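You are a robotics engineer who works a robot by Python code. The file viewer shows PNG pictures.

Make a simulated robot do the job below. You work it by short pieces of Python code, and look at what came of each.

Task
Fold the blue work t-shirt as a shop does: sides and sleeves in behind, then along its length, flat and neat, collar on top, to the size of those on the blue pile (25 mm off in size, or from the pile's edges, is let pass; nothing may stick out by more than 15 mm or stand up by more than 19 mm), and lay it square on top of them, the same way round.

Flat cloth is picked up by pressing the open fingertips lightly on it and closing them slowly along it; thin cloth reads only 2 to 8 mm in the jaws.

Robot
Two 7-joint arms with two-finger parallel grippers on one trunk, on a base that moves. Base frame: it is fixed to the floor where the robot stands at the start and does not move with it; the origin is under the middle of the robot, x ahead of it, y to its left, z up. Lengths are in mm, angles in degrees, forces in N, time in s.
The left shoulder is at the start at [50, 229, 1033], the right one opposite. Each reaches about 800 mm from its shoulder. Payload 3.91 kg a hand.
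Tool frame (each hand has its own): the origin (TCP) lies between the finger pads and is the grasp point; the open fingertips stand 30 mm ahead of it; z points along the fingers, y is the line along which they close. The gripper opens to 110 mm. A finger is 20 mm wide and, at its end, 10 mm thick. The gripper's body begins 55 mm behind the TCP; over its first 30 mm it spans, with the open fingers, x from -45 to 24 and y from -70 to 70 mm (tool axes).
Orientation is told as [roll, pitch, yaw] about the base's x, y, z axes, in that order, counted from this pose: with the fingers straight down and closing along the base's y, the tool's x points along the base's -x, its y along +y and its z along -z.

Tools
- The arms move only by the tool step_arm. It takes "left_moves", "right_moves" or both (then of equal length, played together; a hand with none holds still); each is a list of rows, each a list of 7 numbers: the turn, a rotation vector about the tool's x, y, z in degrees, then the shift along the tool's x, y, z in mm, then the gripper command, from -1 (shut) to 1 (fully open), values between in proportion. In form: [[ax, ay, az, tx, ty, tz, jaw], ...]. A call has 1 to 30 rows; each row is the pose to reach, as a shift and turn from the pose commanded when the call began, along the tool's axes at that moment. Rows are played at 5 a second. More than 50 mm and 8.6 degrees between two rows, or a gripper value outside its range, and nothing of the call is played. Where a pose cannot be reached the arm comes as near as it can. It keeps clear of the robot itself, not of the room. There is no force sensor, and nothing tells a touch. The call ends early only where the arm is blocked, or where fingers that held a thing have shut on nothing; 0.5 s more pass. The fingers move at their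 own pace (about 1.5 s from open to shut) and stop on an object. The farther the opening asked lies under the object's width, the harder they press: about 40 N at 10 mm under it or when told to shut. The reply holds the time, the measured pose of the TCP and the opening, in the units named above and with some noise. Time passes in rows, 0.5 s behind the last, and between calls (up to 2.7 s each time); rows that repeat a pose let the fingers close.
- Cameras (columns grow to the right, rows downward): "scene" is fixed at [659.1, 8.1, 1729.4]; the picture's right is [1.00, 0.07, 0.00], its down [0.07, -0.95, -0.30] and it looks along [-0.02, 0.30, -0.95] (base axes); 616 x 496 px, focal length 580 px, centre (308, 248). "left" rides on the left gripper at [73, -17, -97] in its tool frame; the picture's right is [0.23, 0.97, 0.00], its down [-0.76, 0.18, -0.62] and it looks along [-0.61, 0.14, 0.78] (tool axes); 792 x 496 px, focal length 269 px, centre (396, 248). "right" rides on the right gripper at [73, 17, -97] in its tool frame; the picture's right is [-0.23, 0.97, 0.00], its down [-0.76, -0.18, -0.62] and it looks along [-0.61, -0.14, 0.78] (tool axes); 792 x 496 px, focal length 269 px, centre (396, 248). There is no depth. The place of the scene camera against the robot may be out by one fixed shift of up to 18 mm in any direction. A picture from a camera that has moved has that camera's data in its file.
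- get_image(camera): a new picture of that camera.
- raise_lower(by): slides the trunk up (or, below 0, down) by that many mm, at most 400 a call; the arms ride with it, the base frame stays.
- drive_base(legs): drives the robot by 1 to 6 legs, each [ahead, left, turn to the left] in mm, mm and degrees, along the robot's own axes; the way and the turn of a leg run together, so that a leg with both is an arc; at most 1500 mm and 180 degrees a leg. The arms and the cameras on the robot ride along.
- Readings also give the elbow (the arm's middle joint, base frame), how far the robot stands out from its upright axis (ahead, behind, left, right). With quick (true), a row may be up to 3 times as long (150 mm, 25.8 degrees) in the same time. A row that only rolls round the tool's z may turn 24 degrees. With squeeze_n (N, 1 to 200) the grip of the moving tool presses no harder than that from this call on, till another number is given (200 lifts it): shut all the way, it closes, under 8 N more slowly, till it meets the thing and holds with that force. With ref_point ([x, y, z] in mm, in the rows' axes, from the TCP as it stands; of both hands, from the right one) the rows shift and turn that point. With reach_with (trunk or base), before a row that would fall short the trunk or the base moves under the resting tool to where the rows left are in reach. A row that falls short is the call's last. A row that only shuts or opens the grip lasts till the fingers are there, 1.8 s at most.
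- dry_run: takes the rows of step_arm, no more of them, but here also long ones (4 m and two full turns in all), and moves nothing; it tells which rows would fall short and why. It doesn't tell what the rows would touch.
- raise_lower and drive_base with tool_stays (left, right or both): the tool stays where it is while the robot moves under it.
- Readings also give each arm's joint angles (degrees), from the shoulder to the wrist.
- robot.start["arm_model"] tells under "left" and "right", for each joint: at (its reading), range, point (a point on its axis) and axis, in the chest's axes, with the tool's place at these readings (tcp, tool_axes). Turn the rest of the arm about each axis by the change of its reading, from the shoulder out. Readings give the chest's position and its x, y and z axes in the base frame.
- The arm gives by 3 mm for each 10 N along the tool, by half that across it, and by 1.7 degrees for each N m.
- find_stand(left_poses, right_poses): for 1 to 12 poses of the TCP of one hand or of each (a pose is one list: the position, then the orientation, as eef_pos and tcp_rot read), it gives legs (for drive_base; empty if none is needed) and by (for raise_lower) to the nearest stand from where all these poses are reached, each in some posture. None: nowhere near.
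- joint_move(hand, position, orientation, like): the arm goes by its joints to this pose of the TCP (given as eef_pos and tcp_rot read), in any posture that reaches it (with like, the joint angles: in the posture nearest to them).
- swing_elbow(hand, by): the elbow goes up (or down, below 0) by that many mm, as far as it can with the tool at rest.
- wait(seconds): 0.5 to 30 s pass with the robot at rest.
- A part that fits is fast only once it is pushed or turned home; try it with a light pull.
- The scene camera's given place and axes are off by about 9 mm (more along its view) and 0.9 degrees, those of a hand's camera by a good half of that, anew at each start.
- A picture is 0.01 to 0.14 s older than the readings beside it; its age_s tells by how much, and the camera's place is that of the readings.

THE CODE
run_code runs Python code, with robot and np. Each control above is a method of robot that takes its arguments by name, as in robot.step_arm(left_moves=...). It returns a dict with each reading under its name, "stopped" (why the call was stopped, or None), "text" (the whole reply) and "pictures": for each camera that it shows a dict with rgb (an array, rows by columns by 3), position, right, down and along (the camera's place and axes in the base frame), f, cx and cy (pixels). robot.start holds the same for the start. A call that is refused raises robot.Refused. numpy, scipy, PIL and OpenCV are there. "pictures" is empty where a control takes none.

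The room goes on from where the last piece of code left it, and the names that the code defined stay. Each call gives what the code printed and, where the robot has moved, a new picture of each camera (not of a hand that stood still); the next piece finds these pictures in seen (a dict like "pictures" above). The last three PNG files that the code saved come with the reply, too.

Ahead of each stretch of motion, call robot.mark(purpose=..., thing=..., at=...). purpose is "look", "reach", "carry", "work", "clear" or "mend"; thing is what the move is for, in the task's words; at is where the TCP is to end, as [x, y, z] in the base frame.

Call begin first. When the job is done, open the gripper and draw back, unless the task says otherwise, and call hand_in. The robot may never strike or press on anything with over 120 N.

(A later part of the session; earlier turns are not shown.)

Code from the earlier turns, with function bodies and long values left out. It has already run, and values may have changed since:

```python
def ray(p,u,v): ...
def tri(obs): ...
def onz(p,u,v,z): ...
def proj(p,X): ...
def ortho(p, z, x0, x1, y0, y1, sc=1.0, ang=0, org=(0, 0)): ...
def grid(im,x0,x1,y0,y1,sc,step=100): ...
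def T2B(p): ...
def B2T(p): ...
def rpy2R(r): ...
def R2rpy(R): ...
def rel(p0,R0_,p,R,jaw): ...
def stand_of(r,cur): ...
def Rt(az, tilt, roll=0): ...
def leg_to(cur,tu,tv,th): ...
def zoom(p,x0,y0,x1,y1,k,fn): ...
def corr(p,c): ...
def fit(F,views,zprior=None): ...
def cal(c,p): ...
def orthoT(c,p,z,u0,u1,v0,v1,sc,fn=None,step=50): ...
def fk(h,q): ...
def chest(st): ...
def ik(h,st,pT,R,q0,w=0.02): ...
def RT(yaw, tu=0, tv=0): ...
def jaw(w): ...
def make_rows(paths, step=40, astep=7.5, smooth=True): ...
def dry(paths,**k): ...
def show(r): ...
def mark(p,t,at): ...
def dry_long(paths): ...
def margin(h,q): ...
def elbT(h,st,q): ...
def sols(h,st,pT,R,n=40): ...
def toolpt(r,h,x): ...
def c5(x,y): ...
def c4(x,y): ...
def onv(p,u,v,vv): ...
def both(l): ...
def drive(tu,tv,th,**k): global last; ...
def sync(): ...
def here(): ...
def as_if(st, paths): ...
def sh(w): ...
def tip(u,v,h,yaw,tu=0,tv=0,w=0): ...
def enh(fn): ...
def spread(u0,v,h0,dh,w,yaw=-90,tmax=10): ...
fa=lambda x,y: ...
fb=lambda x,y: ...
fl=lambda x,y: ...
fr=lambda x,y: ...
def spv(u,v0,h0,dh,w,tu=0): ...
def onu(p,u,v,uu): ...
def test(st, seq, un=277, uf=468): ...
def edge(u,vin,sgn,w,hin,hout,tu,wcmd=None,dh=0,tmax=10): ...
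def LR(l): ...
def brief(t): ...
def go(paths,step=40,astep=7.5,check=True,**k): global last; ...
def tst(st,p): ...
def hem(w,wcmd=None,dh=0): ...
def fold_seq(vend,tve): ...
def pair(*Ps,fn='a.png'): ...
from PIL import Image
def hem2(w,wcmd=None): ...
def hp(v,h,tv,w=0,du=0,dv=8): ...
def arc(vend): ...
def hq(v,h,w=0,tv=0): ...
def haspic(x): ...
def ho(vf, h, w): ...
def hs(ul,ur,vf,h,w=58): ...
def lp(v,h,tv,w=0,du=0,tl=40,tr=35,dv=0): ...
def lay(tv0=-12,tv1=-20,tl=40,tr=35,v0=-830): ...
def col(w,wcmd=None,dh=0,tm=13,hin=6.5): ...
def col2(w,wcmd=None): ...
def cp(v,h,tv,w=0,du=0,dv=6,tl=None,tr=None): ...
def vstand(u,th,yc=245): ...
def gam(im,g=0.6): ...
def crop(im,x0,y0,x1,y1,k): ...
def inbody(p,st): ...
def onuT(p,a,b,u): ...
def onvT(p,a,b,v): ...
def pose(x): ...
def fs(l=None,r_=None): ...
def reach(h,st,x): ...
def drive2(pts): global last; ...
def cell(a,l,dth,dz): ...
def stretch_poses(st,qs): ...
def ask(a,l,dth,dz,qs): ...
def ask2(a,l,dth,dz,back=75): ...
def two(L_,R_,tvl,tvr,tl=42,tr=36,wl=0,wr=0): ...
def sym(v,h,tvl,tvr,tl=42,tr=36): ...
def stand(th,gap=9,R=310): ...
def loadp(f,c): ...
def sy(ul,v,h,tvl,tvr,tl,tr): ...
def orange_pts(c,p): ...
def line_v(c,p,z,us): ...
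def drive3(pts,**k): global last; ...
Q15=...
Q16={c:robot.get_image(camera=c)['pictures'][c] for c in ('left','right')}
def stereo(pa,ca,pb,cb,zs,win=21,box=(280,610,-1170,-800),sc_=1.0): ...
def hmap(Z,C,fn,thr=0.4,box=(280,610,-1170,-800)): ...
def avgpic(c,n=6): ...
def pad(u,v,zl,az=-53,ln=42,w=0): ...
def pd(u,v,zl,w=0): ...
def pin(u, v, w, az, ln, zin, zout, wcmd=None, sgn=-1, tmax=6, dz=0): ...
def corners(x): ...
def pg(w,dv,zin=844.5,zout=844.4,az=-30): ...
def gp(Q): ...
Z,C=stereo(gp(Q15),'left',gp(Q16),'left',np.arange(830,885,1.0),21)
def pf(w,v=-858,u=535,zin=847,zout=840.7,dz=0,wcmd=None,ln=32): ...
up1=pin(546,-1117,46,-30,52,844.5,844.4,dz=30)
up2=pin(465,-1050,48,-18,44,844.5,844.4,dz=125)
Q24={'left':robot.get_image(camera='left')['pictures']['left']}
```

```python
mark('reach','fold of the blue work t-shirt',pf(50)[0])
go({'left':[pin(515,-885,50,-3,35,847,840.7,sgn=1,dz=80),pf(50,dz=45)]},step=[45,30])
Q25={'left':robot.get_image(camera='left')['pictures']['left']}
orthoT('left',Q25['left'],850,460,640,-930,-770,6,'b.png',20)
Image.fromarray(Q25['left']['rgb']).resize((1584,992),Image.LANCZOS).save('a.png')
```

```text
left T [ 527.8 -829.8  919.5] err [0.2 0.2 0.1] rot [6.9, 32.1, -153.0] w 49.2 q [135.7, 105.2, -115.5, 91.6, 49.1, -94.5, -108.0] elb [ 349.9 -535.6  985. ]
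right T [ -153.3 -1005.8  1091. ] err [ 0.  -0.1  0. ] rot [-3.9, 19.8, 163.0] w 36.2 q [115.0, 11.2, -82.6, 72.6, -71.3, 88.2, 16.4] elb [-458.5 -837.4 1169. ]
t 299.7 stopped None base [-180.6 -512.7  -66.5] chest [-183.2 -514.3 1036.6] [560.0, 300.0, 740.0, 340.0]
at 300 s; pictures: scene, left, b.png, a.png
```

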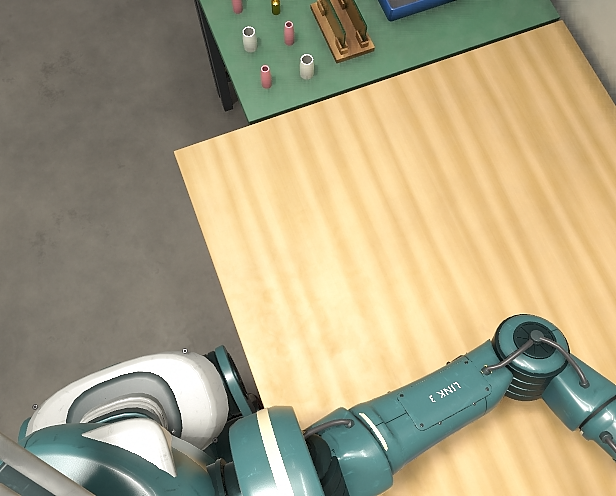

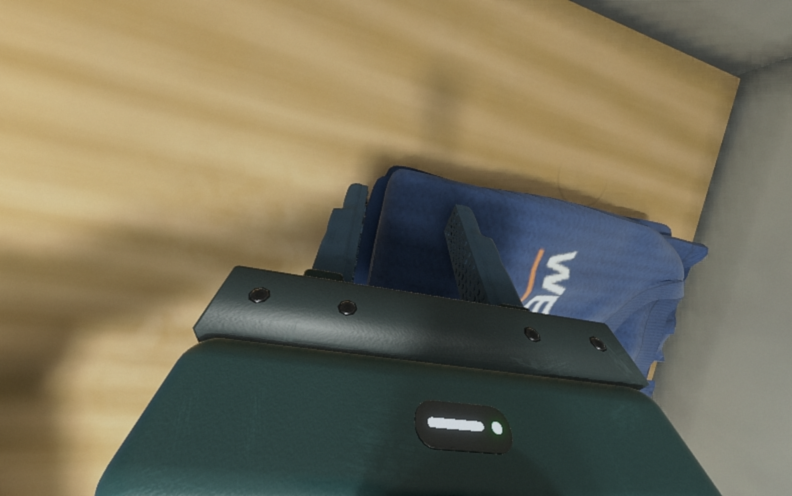

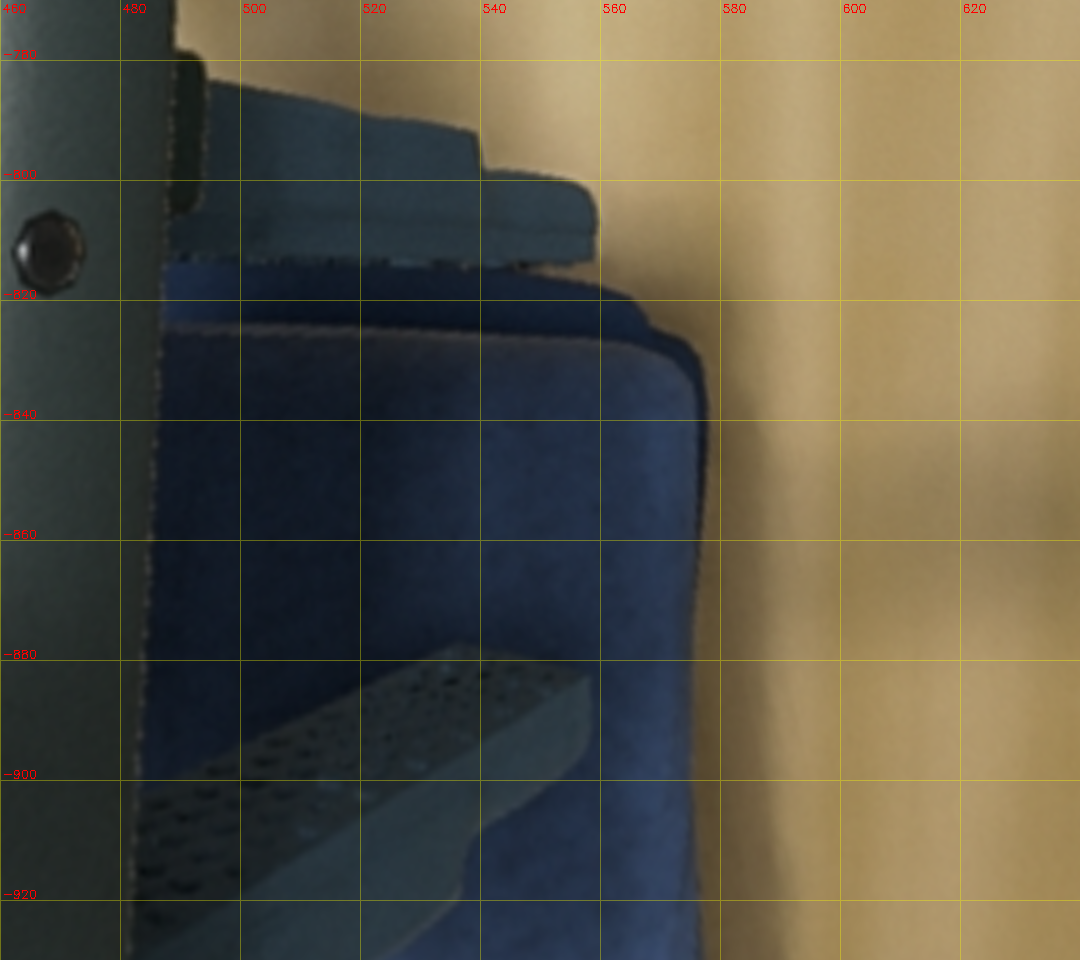

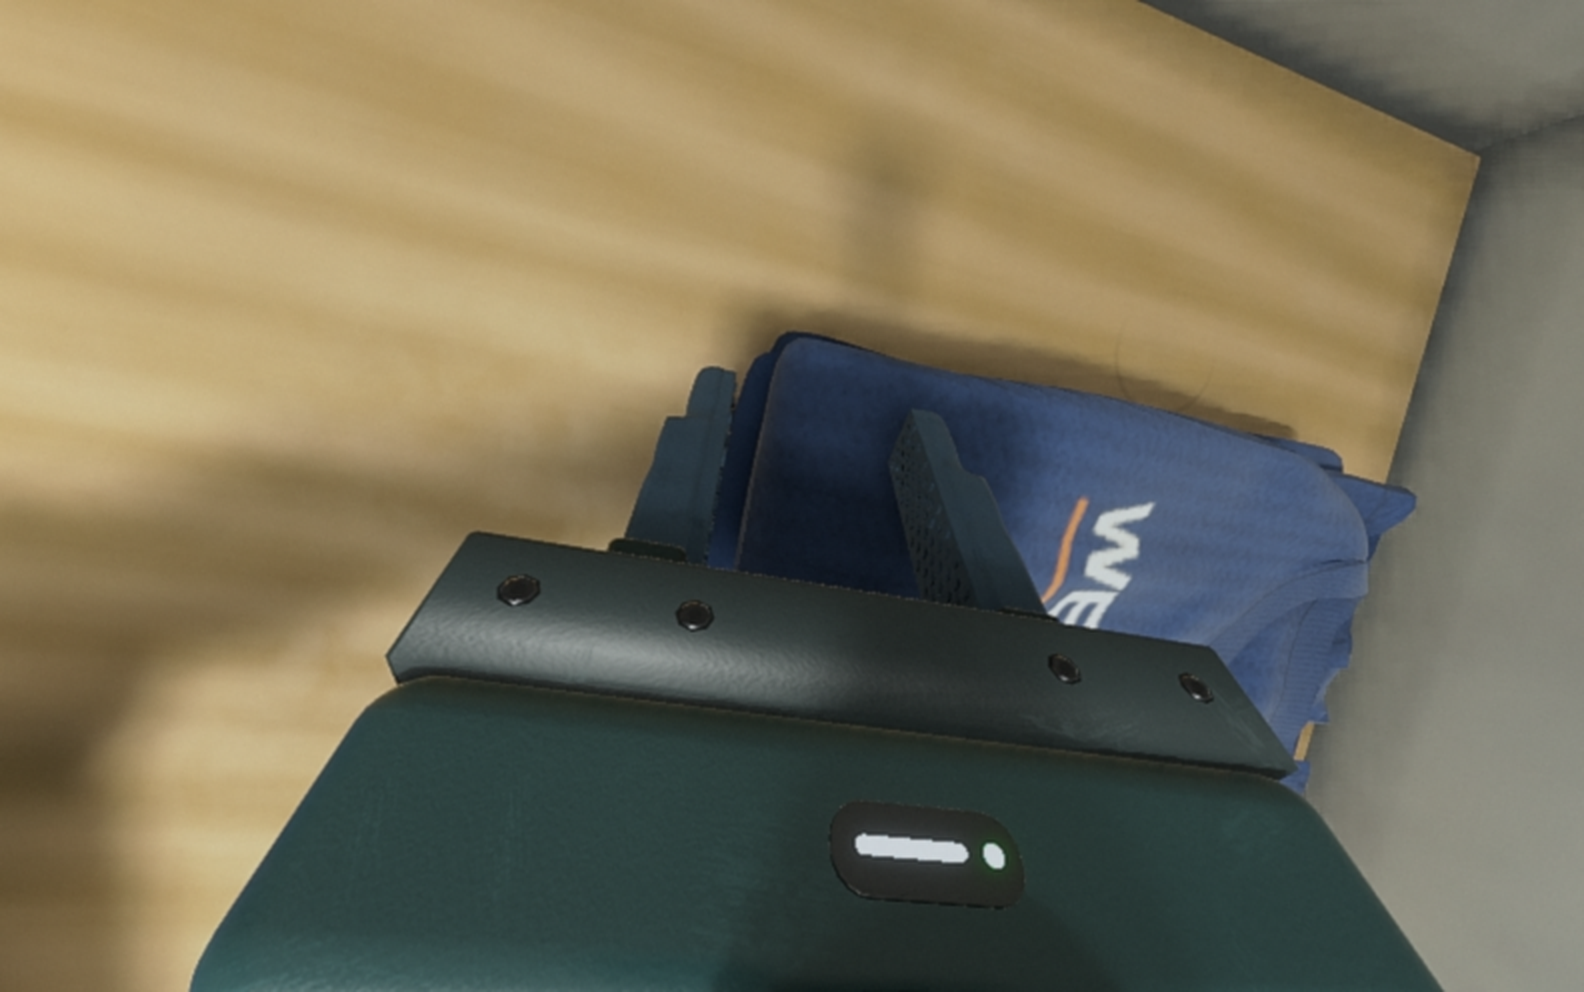

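```python
go({'left':[pf(50,u=532,dz=18),pf(50,u=532)]},step=[27,9])
Q26={'left':robot.get_image(camera='left')['pictures']['left']}
Image.fromarray(Q26['left']['rgb']).resize((1584,992),Image.LANCZOS).save('a.png')
```

```text
left T [ 524.4 -830.2  875.2] err [-0.2 -0.2  0.8] rot [7.0, 32.1, -152.9] w 49.2 q [132.0, 107.0, -119.7, 92.8, 48.9, -88.1, -103.6] elb [ 346.9 -525.5  978.9]
right T [ -153.5 -1005.7  1091.2] err [-0.1  0.   0.2] rot [-3.9, 19.8, 163.0] w 36.2 q [115.0, 11.2, -82.6, 72.6, -71.3, 88.2, 16.4] elb [-458.5 -837.4 1169. ]
t 300.8 stopped None base [-180.6 -512.7  -66.5] chest [-183.4 -514.2 1036.6] [560.0, 300.0, 740.0, 340.0]
at 301 s; pictures: scene, left, a.png
```

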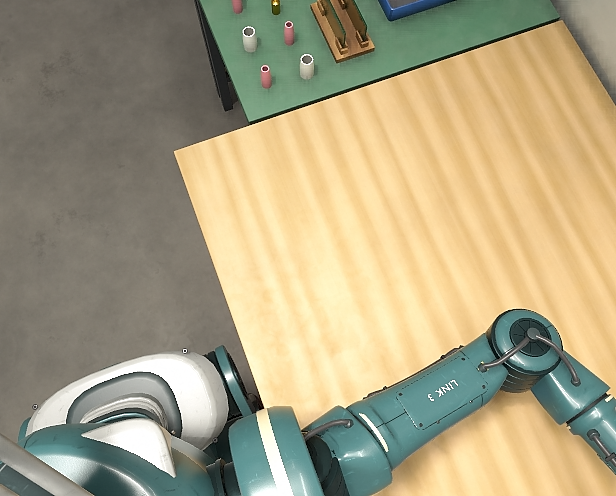

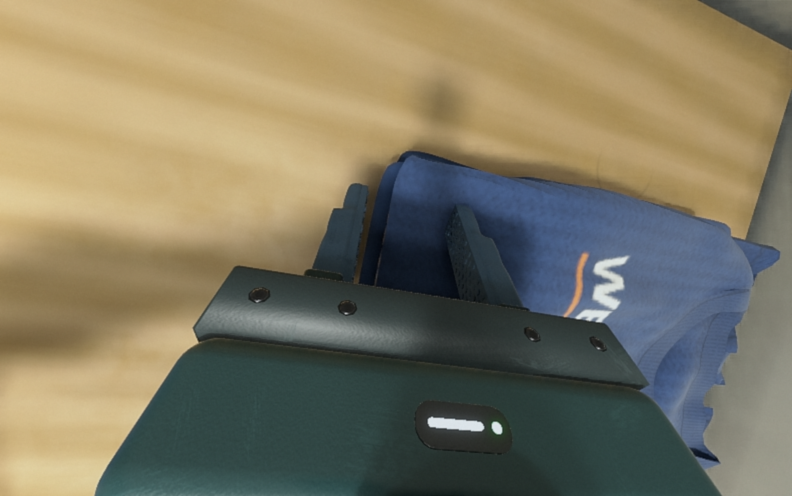

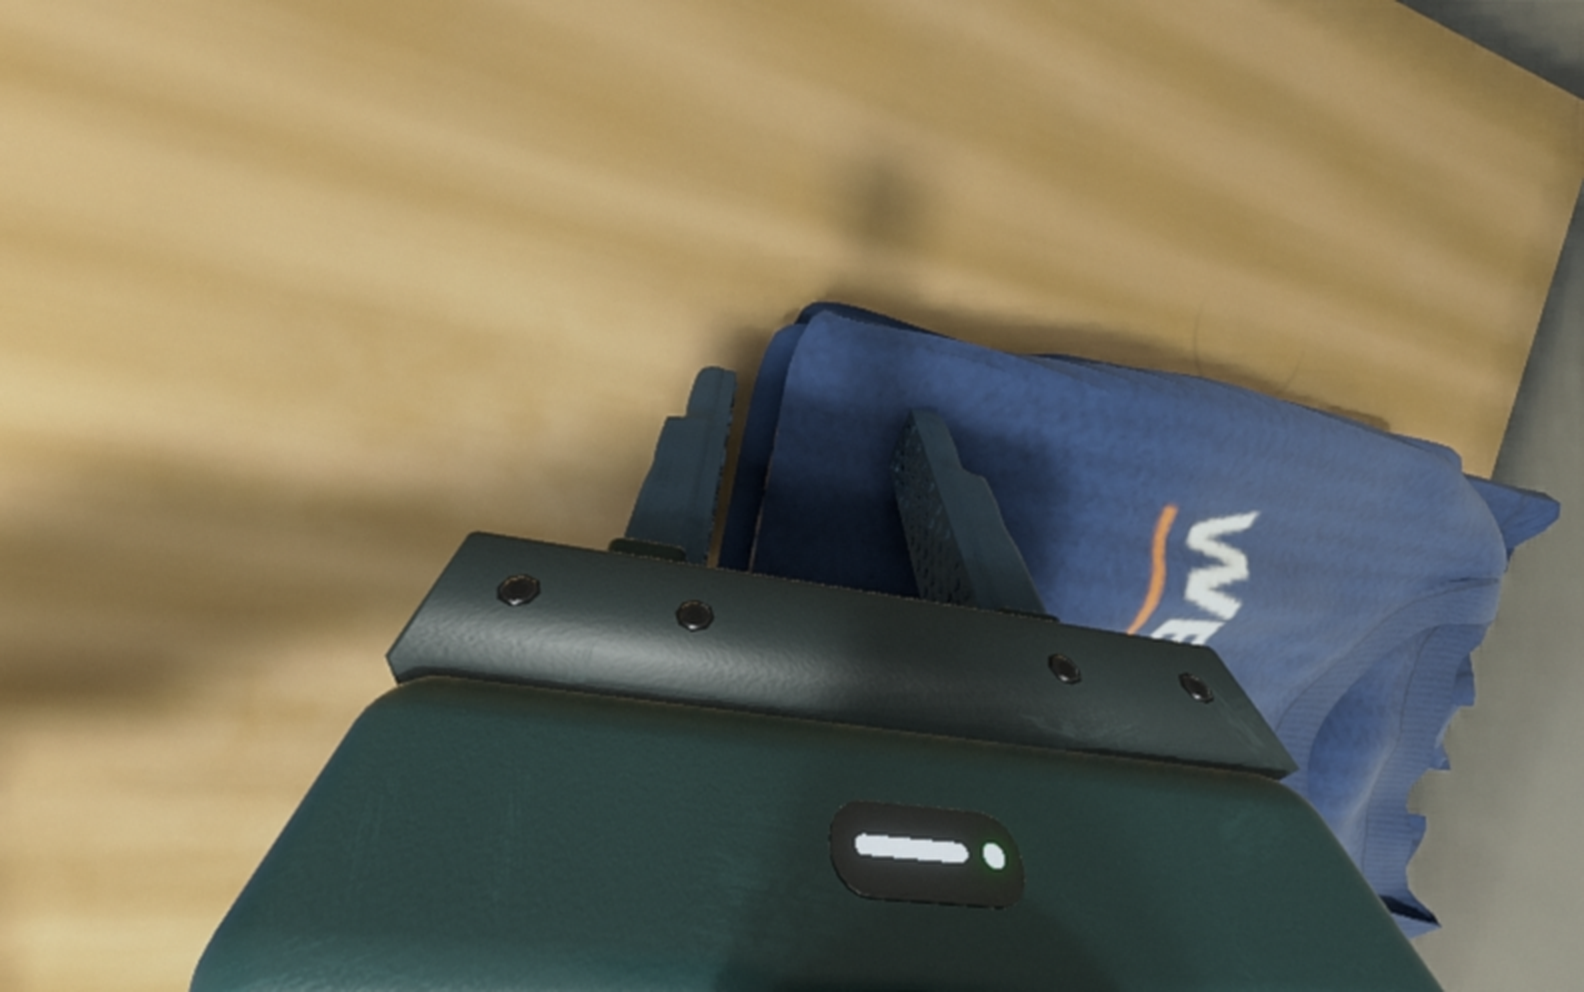

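```python
a=orthoT('left',Q25['left'],845,480,620,-1000,-790,4,None,20);b=orthoT('left',Q26['left'],845,480,620,-1000,-790,4,None,20)
g=lambda im: (255*(np.clip(im/255.*1.6,0,1))**0.8).astype('uint8')
Image.fromarray(np.hstack([g(a),g(b)])).save('b.png')
Z,C=stereo(Q24['left'],'left',Q25['left'],'left',np.arange(830,885,1.0),21);hmap(Z,C,'c.png')
Z2,C2=stereo(Q24['left'],'left',Q16['left'],'left',np.arange(830,885,1.0),21);hmap(Z2,C2,'d.png')
Image.fromarray(np.hstack([np.array(Image.open('c.png')),np.array(Image.open('d.png'))])).save('c.png')
for v in range(-840,-1120,-20): print(v,[ (int(Z[-800-v,u-280]),round(float(C[-800-v,u-280]),1)) for u in (500,520,540,560)],[ (int(Z2[-800-v,u-280]),round(float(C2[-800-v,u-280]),1)) for u in (400,440,480,520,560)])
import os;os.remove('d.png')
```

```text
-840 [(858, 0.5), (859, 0.6), (884, 0.4), (870, 0.2)] [(861, 0.7), (860, 0.6), (858, 0.5), (857, 0.7), (856, 0.8)]
-860 [(848, 0.5), (841, 0.4), (839, 0.4), (869, 0.5)] [(869, 0.6), (861, 0.6), (870, 0.5), (870, 0.6), (866, 1.0)]
-880 [(879, 0.5), (854, 0.2), (848, 0.1), (834, 0.2)] [(865, 0.2), (864, 0.6), (871, 0.5), (874, 0.7), (867, 1.0)]
-900 [(884, 0.5), (884, 0.2), (868, 0.3), (847, 0.4)] [(849, 0.2), (845, 0.7), (856, 0.9), (876, 0.7), (870, 0.9)]
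-920 [(858, 0.3), (883, 0.4), (882, 0.5), (842, 0.5)] [(871, 0.2), (855, 0.4), (861, 0.6), (875, 0.7), (872, 0.9)]
-940 [(872, 0.5), (873, 0.8), (874, 0.7), (845, 0.3)] [(878, 0.1), (835, 0.3), (850, 0.6), (864, 1.0), (873, 0.9)]
-960 [(868, 0.5), (871, 0.7), (873, 0.9), (878, 0.1)] [(837, 0.3), (852, 0.4), (851, 0.8), (865, 0.9), (872, 0.9)]
-980 [(835, 0.6), (854, 0.5), (870, 0.6), (830, -0.1)] [(864, 0.3), (854, 0.5), (851, 0.8), (863, 0.9), (870, 0.8)]
-1000 [(863, 0.7), (865, 1.0), (866, 0.9), (831, 0.6)] [(863, 0.1), (853, 0.4), (852, 0.9), (859, 0.9), (868, 0.8)]
-1020 [(833, 0.4), (865, 0.8), (866, 0.5), (830, 0.4)] [(857, 0.2), (859, 0.5), (857, 0.3), (856, 0.7), (865, 0.8)]
-1040 [(857, 0.5), (861, 0.6), (865, 0.6), (830, 0.5)] [(862, 0.1), (833, 0.2), (857, 0.0), (884, 0.5), (862, 0.7)]
-1060 [(852, 0.2), (884, 0.2), (863, 0.6), (830, 0.7)] [(873, 0.3), (830, 0.2), (853, 0.2), (884, 0.2), (857, 0.7)]
-1080 [(855, 0.6), (858, 0.5), (830, 0.5), (860, 0.8)] [(865, 0.3), (879, 0.7), (876, 0.3), (857, 0.6), (851, 0.5)]
-1100 [(856, 0.7), (861, 0.5), (832, 0.5), (851, 0.7)] [(848, 0.0), (849, 0.2), (850, 0.7), (861, 0.3), (849, 0.7)]
at 301 s; pictures: b.png, c.png
```

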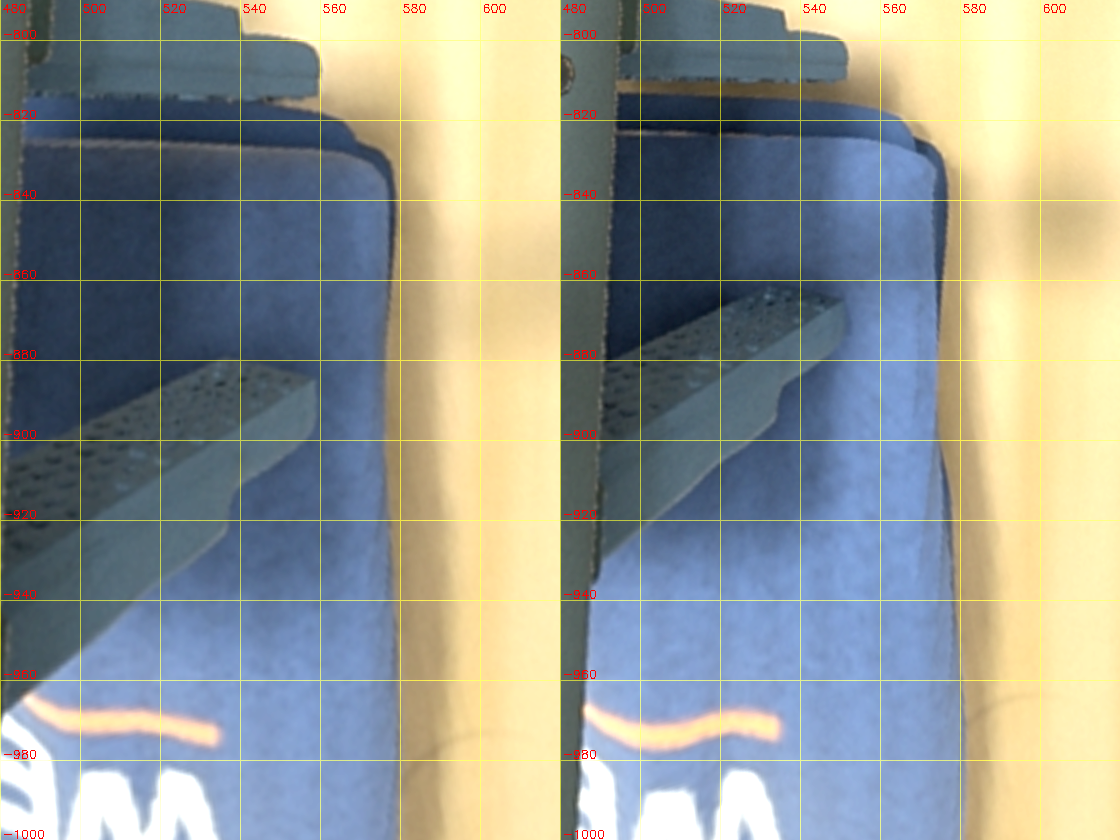

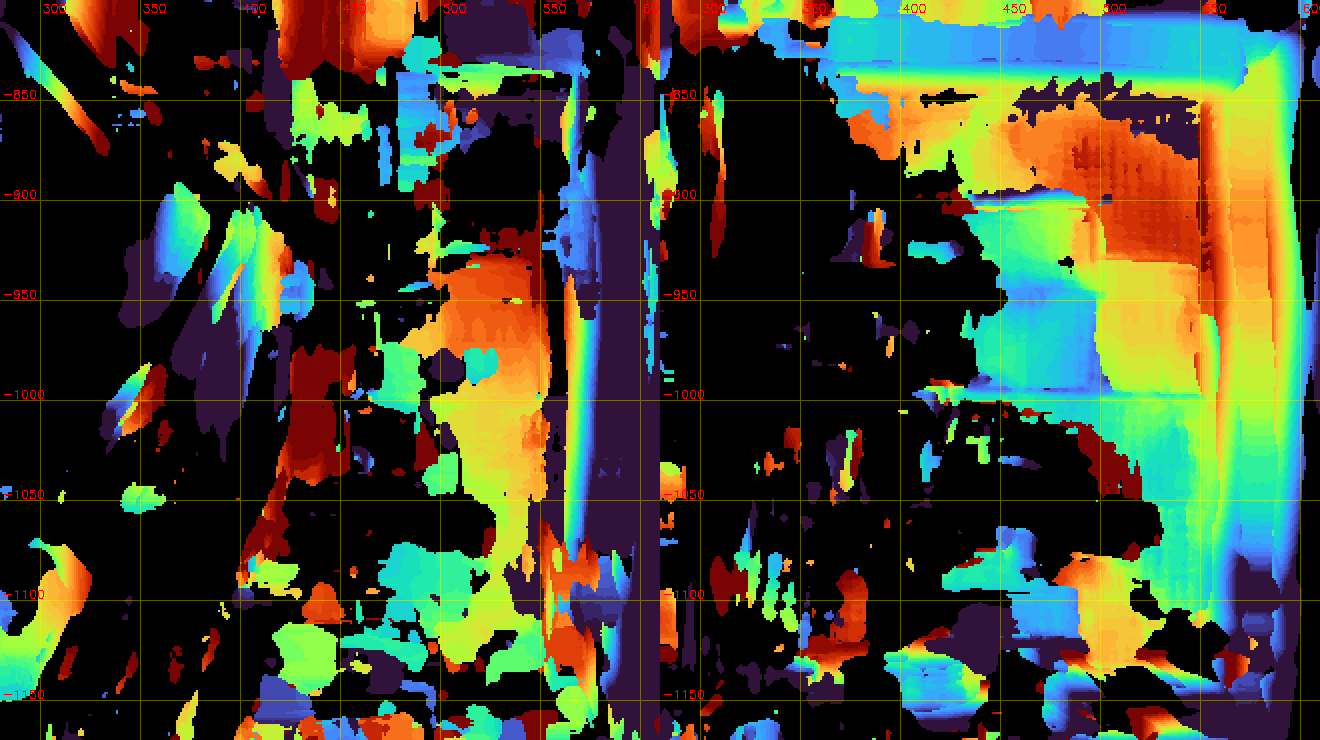

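```python
def pc(w,v=-858,u=532,zin=845.5,dz=0,wcmd=None): return pf(w,v=v,u=u,zin=zin,zout=zin-(w+10)*np.sin(np.radians(6)),dz=dz,wcmd=wcmd)
mark('reach','fold of the blue work t-shirt',pc(9)[0])
path=[pc(w) for w in (44,37,30,23,16)]+[pc(10,wcmd=6),pc(9,wcmd=0),pc(9,wcmd=0),pc(9,wcmd=0)]
go({'left':path},step=20,squeeze_n=20)
Q27={'left':robot.get_image(camera='left')['pictures']['left']}
Image.fromarray(g(Q27['left']['rgb'])).resize((1584,992),Image.LANCZOS).save('a.png')
```

```text
left T [ 523.6 -850.7  877.3] err [-1.  -0.2  2.2] rot [6.9, 32.0, -152.9] w 6.2 q [133.9, 102.8, -123.7, 89.5, 50.6, -86.9, -101.8] elb [ 351.6 -543.9  991. ]
right T [ -154.  -1005.5  1091. ] err [-0.6  0.2  0. ] rot [-3.9, 19.8, 163.0] w 36.2 q [115.0, 11.2, -82.6, 72.5, -71.3, 88.2, 16.3] elb [-458.5 -837.4 1169. ]
t 303.7 stopped None base [-180.6 -512.7  -66.5] chest [-183.8 -514.2 1036.1] [560.0, 300.0, 740.0, 340.0]
at 304 s; pictures: scene, left, a.png
```

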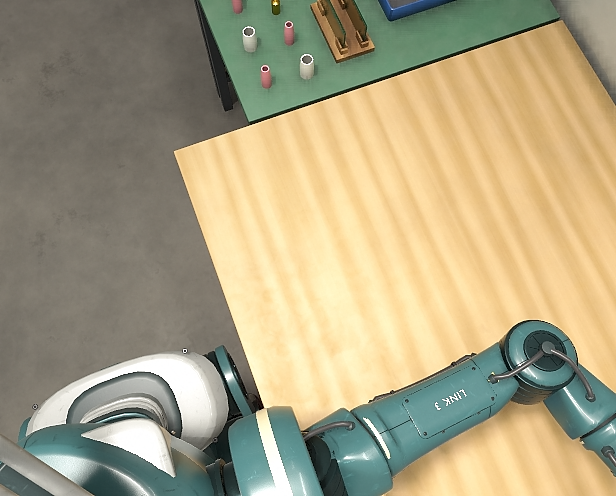

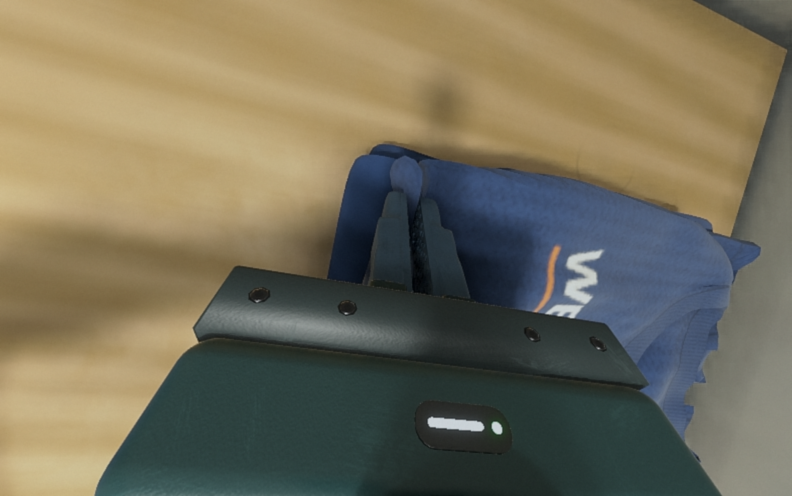

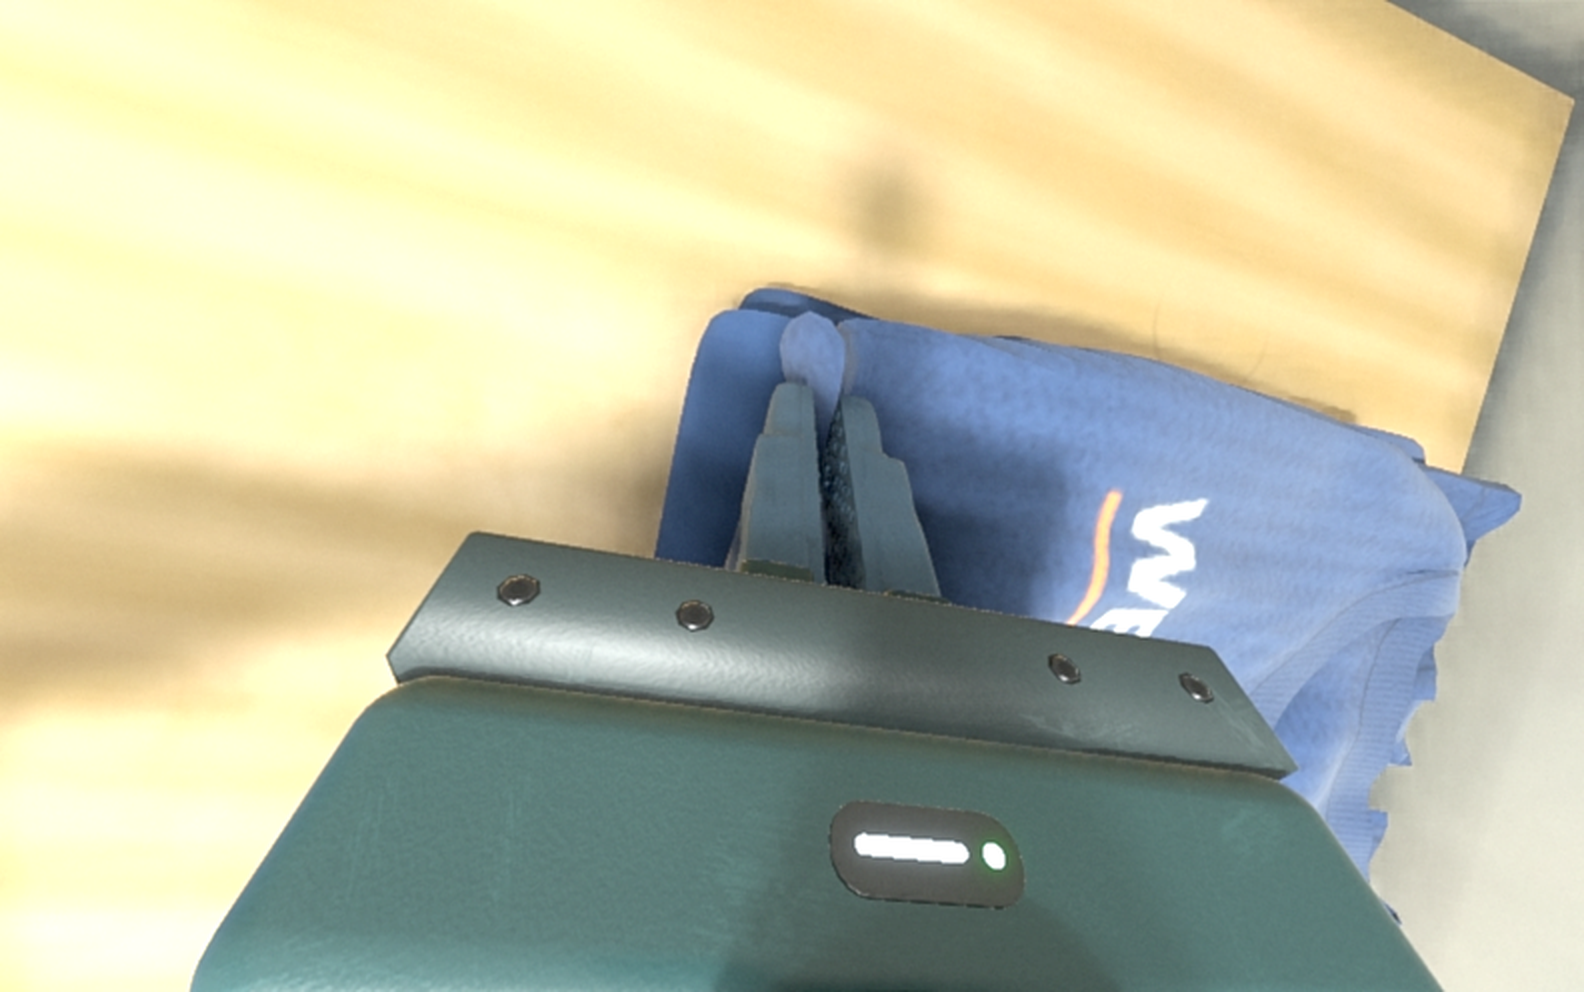

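```python
mark('work','blue work t-shirt',pc(9,v=-842)[0])
go({'left':[pc(9,v=-856,dz=4,wcmd=0),pc(9,v=-842,u=531,dz=4.5,wcmd=0)]},step=5)
Q28={'left':robot.get_image(camera='left')['pictures']['left']}
Image.fromarray(g(Q28['left']['rgb'])).resize((1584,992),Image.LANCZOS).save('a.png')
ims=[g(orthoT('left',Q['left'],848,400,620,-1200,-790,2.4,None,20)) for Q in (Q26,Q27,Q28)]
Image.fromarray(np.hstack(ims)).save('b.png')
```

```text
left T [ 523.6 -834.6  880.2] err [ 0.  -0.1  0.6] rot [6.9, 32.1, -152.8] w 6.0 q [133.3, 106.1, -120.3, 92.3, 49.1, -88.9, -103.6] elb [ 348.  -530.3  980.9]
right T [ -153.6 -1005.8  1091. ] err [-0.2 -0.1  0. ] rot [-3.9, 19.8, 163.0] w 36.2 q [115.0, 11.2, -82.6, 72.5, -71.3, 88.2, 16.3] elb [-458.5 -837.4 1169. ]
t 304.8 stopped None base [-180.6 -512.7  -66.5] chest [-183.4 -514.4 1036.1] [560.0, 300.0, 740.0, 340.0]
at 305 s; pictures: scene, left, a.png, b.png
```

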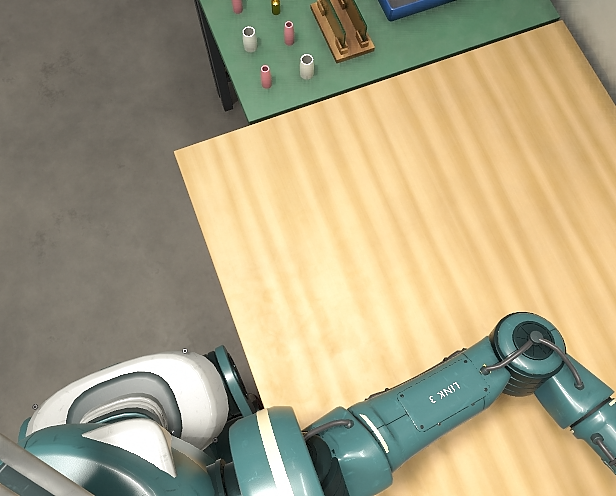

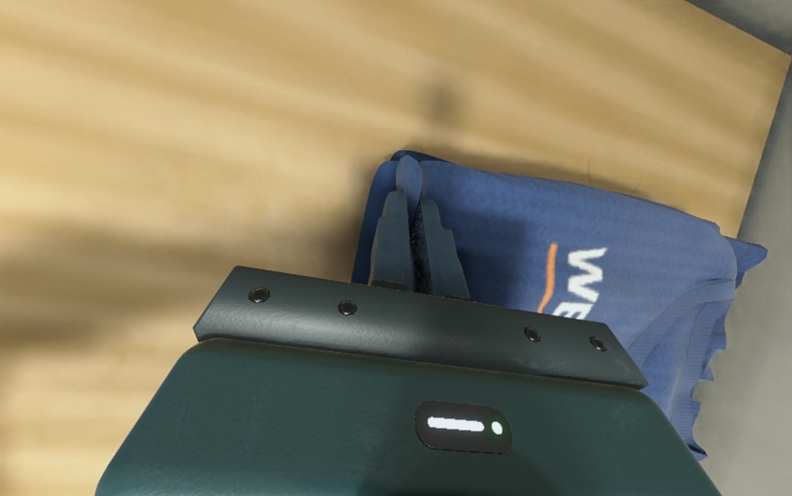

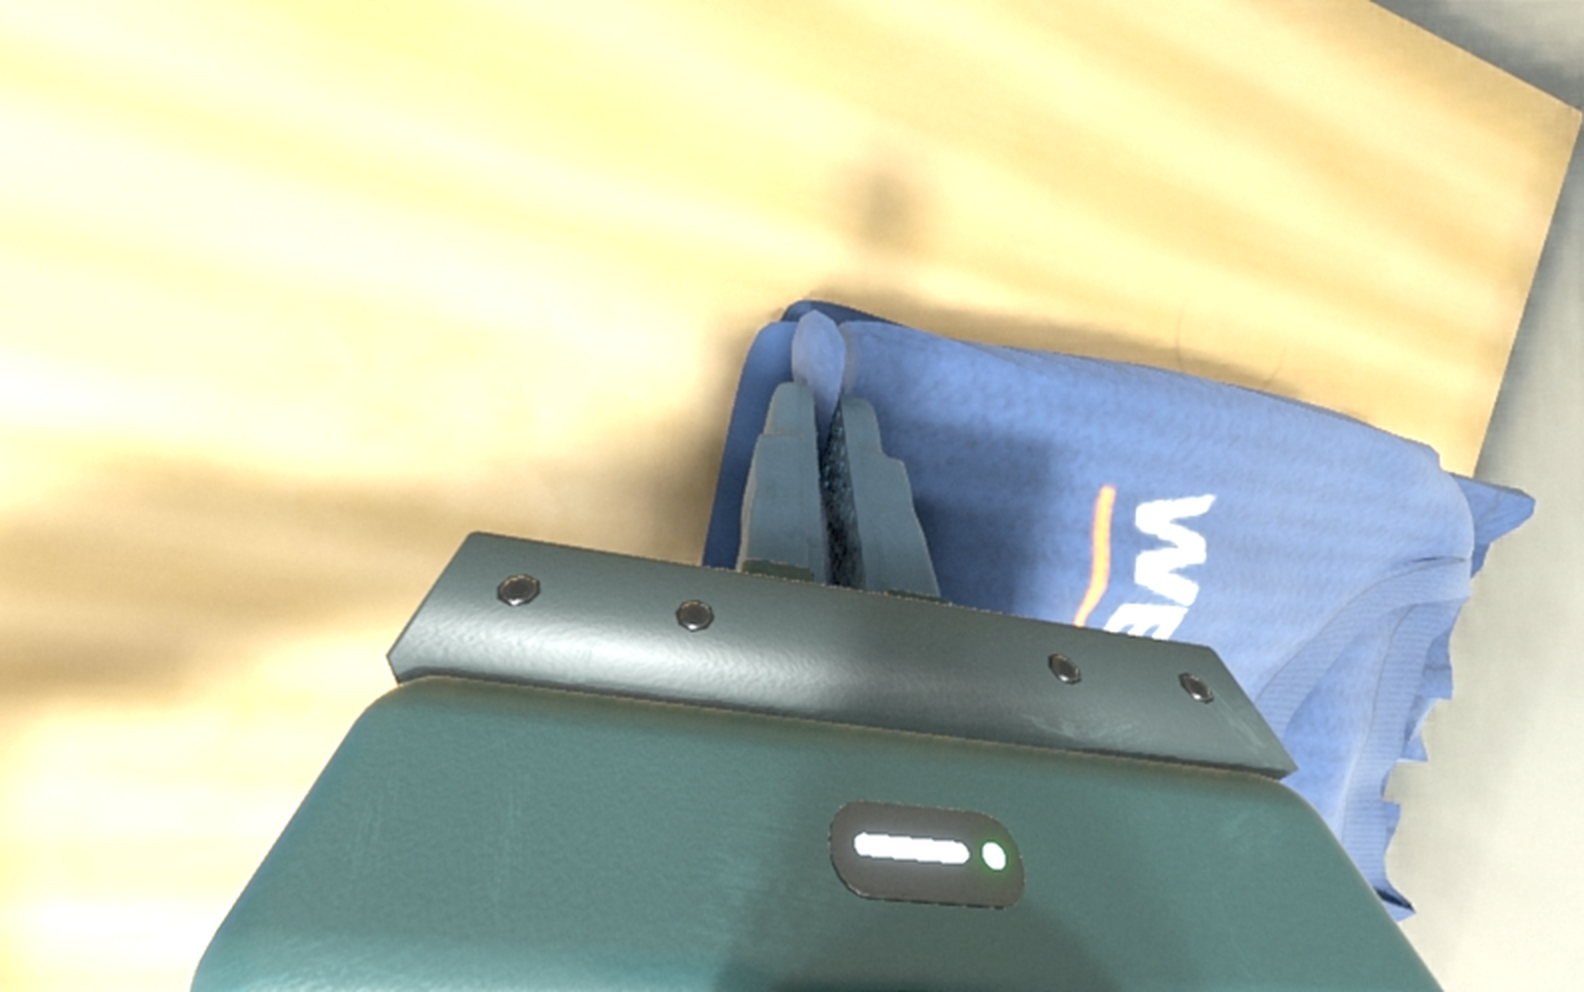

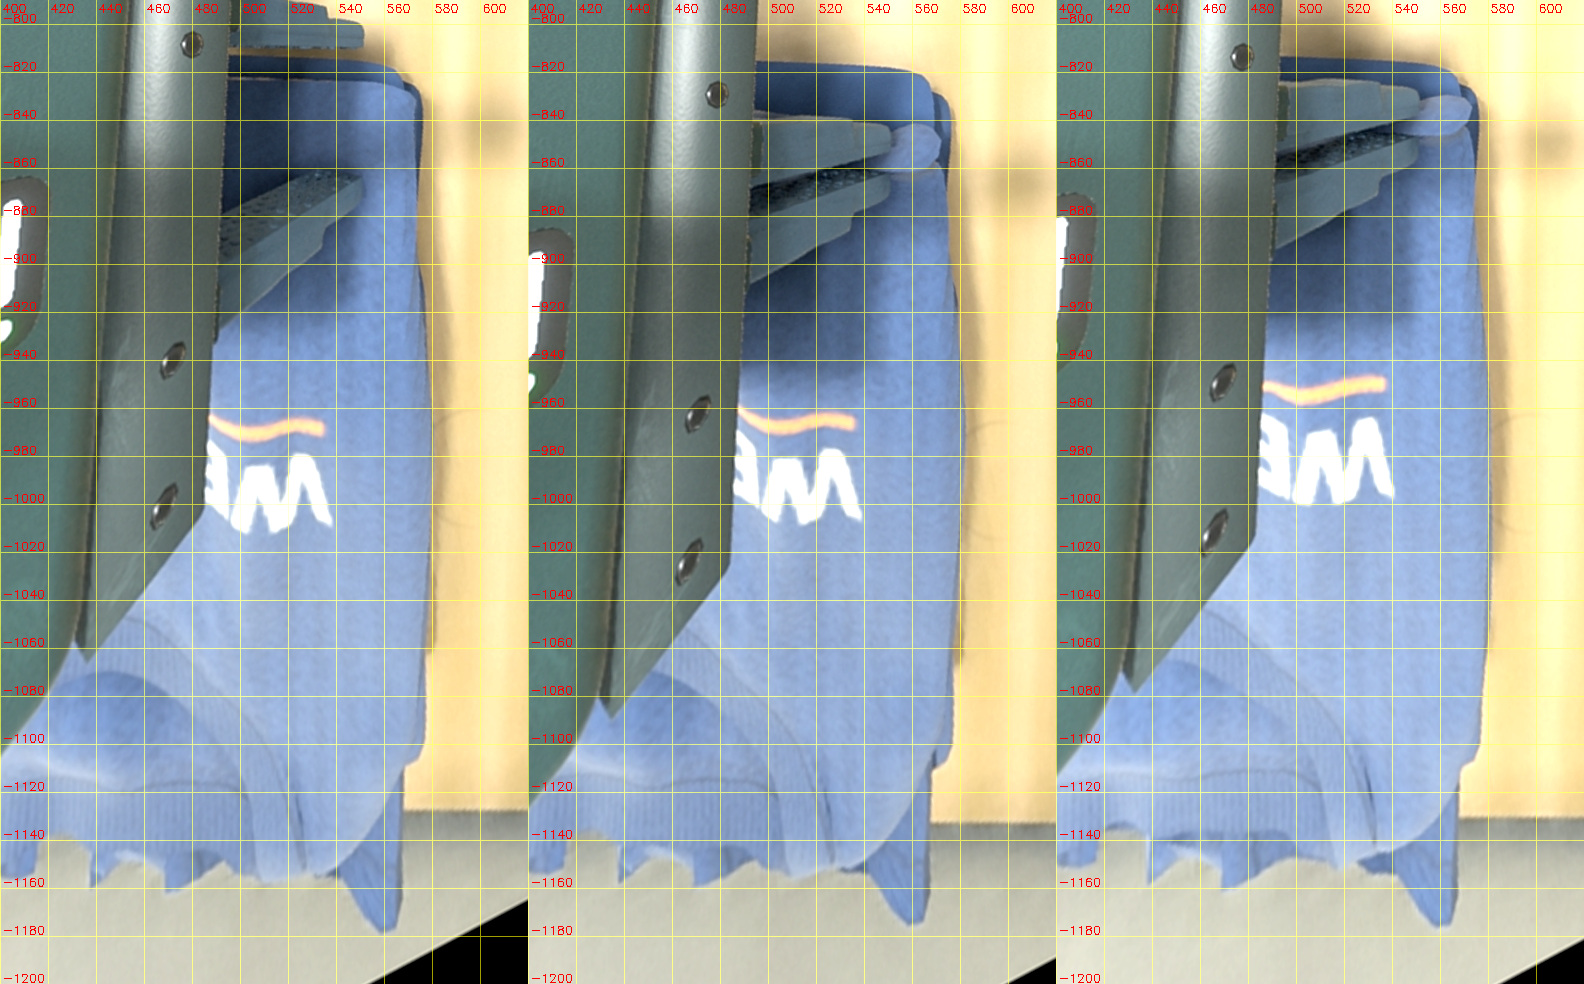

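```python
mark('work','blue work t-shirt',pc(9,v=-832)[0])
go({'left':[pc(9,v=-832,u=530,dz=4.5,wcmd=0)]},step=5)
Q29={'left':robot.get_image(camera='left')['pictures']['left']}
Image.fromarray(g(Q29['left']['rgb'])).resize((1584,992),Image.LANCZOS).save('a.png')
ims=[g(orthoT('left',Q['left'],857,400,620,-1200,-790,2.4,None,20)) for Q in (Q27,Q28,Q29)]
Image.fromarray(np.hstack(ims)).save('b.png')
```

```text
left T [ 523.  -824.9  879.7] err [ 0.4 -0.4  0.1] rot [6.9, 32.0, -152.8] w 6.0 q [132.7, 108.0, -118.7, 93.9, 48.4, -89.7, -104.5] elb [ 345.9 -522.8  975.2]
right T [ -153.6 -1005.8  1090.9] err [-0.2 -0.1 -0.1] rot [-3.9, 19.8, 163.0] w 36.2 q [115.0, 11.2, -82.6, 72.5, -71.3, 88.2, 16.3] elb [-458.5 -837.4 1169. ]
t 305.9 stopped None base [-180.6 -512.7  -66.5] chest [-183.4 -514.5 1036.1] [560.0, 300.0, 740.0, 340.0]
at 307 s; pictures: scene, left, a.png, b.png
```

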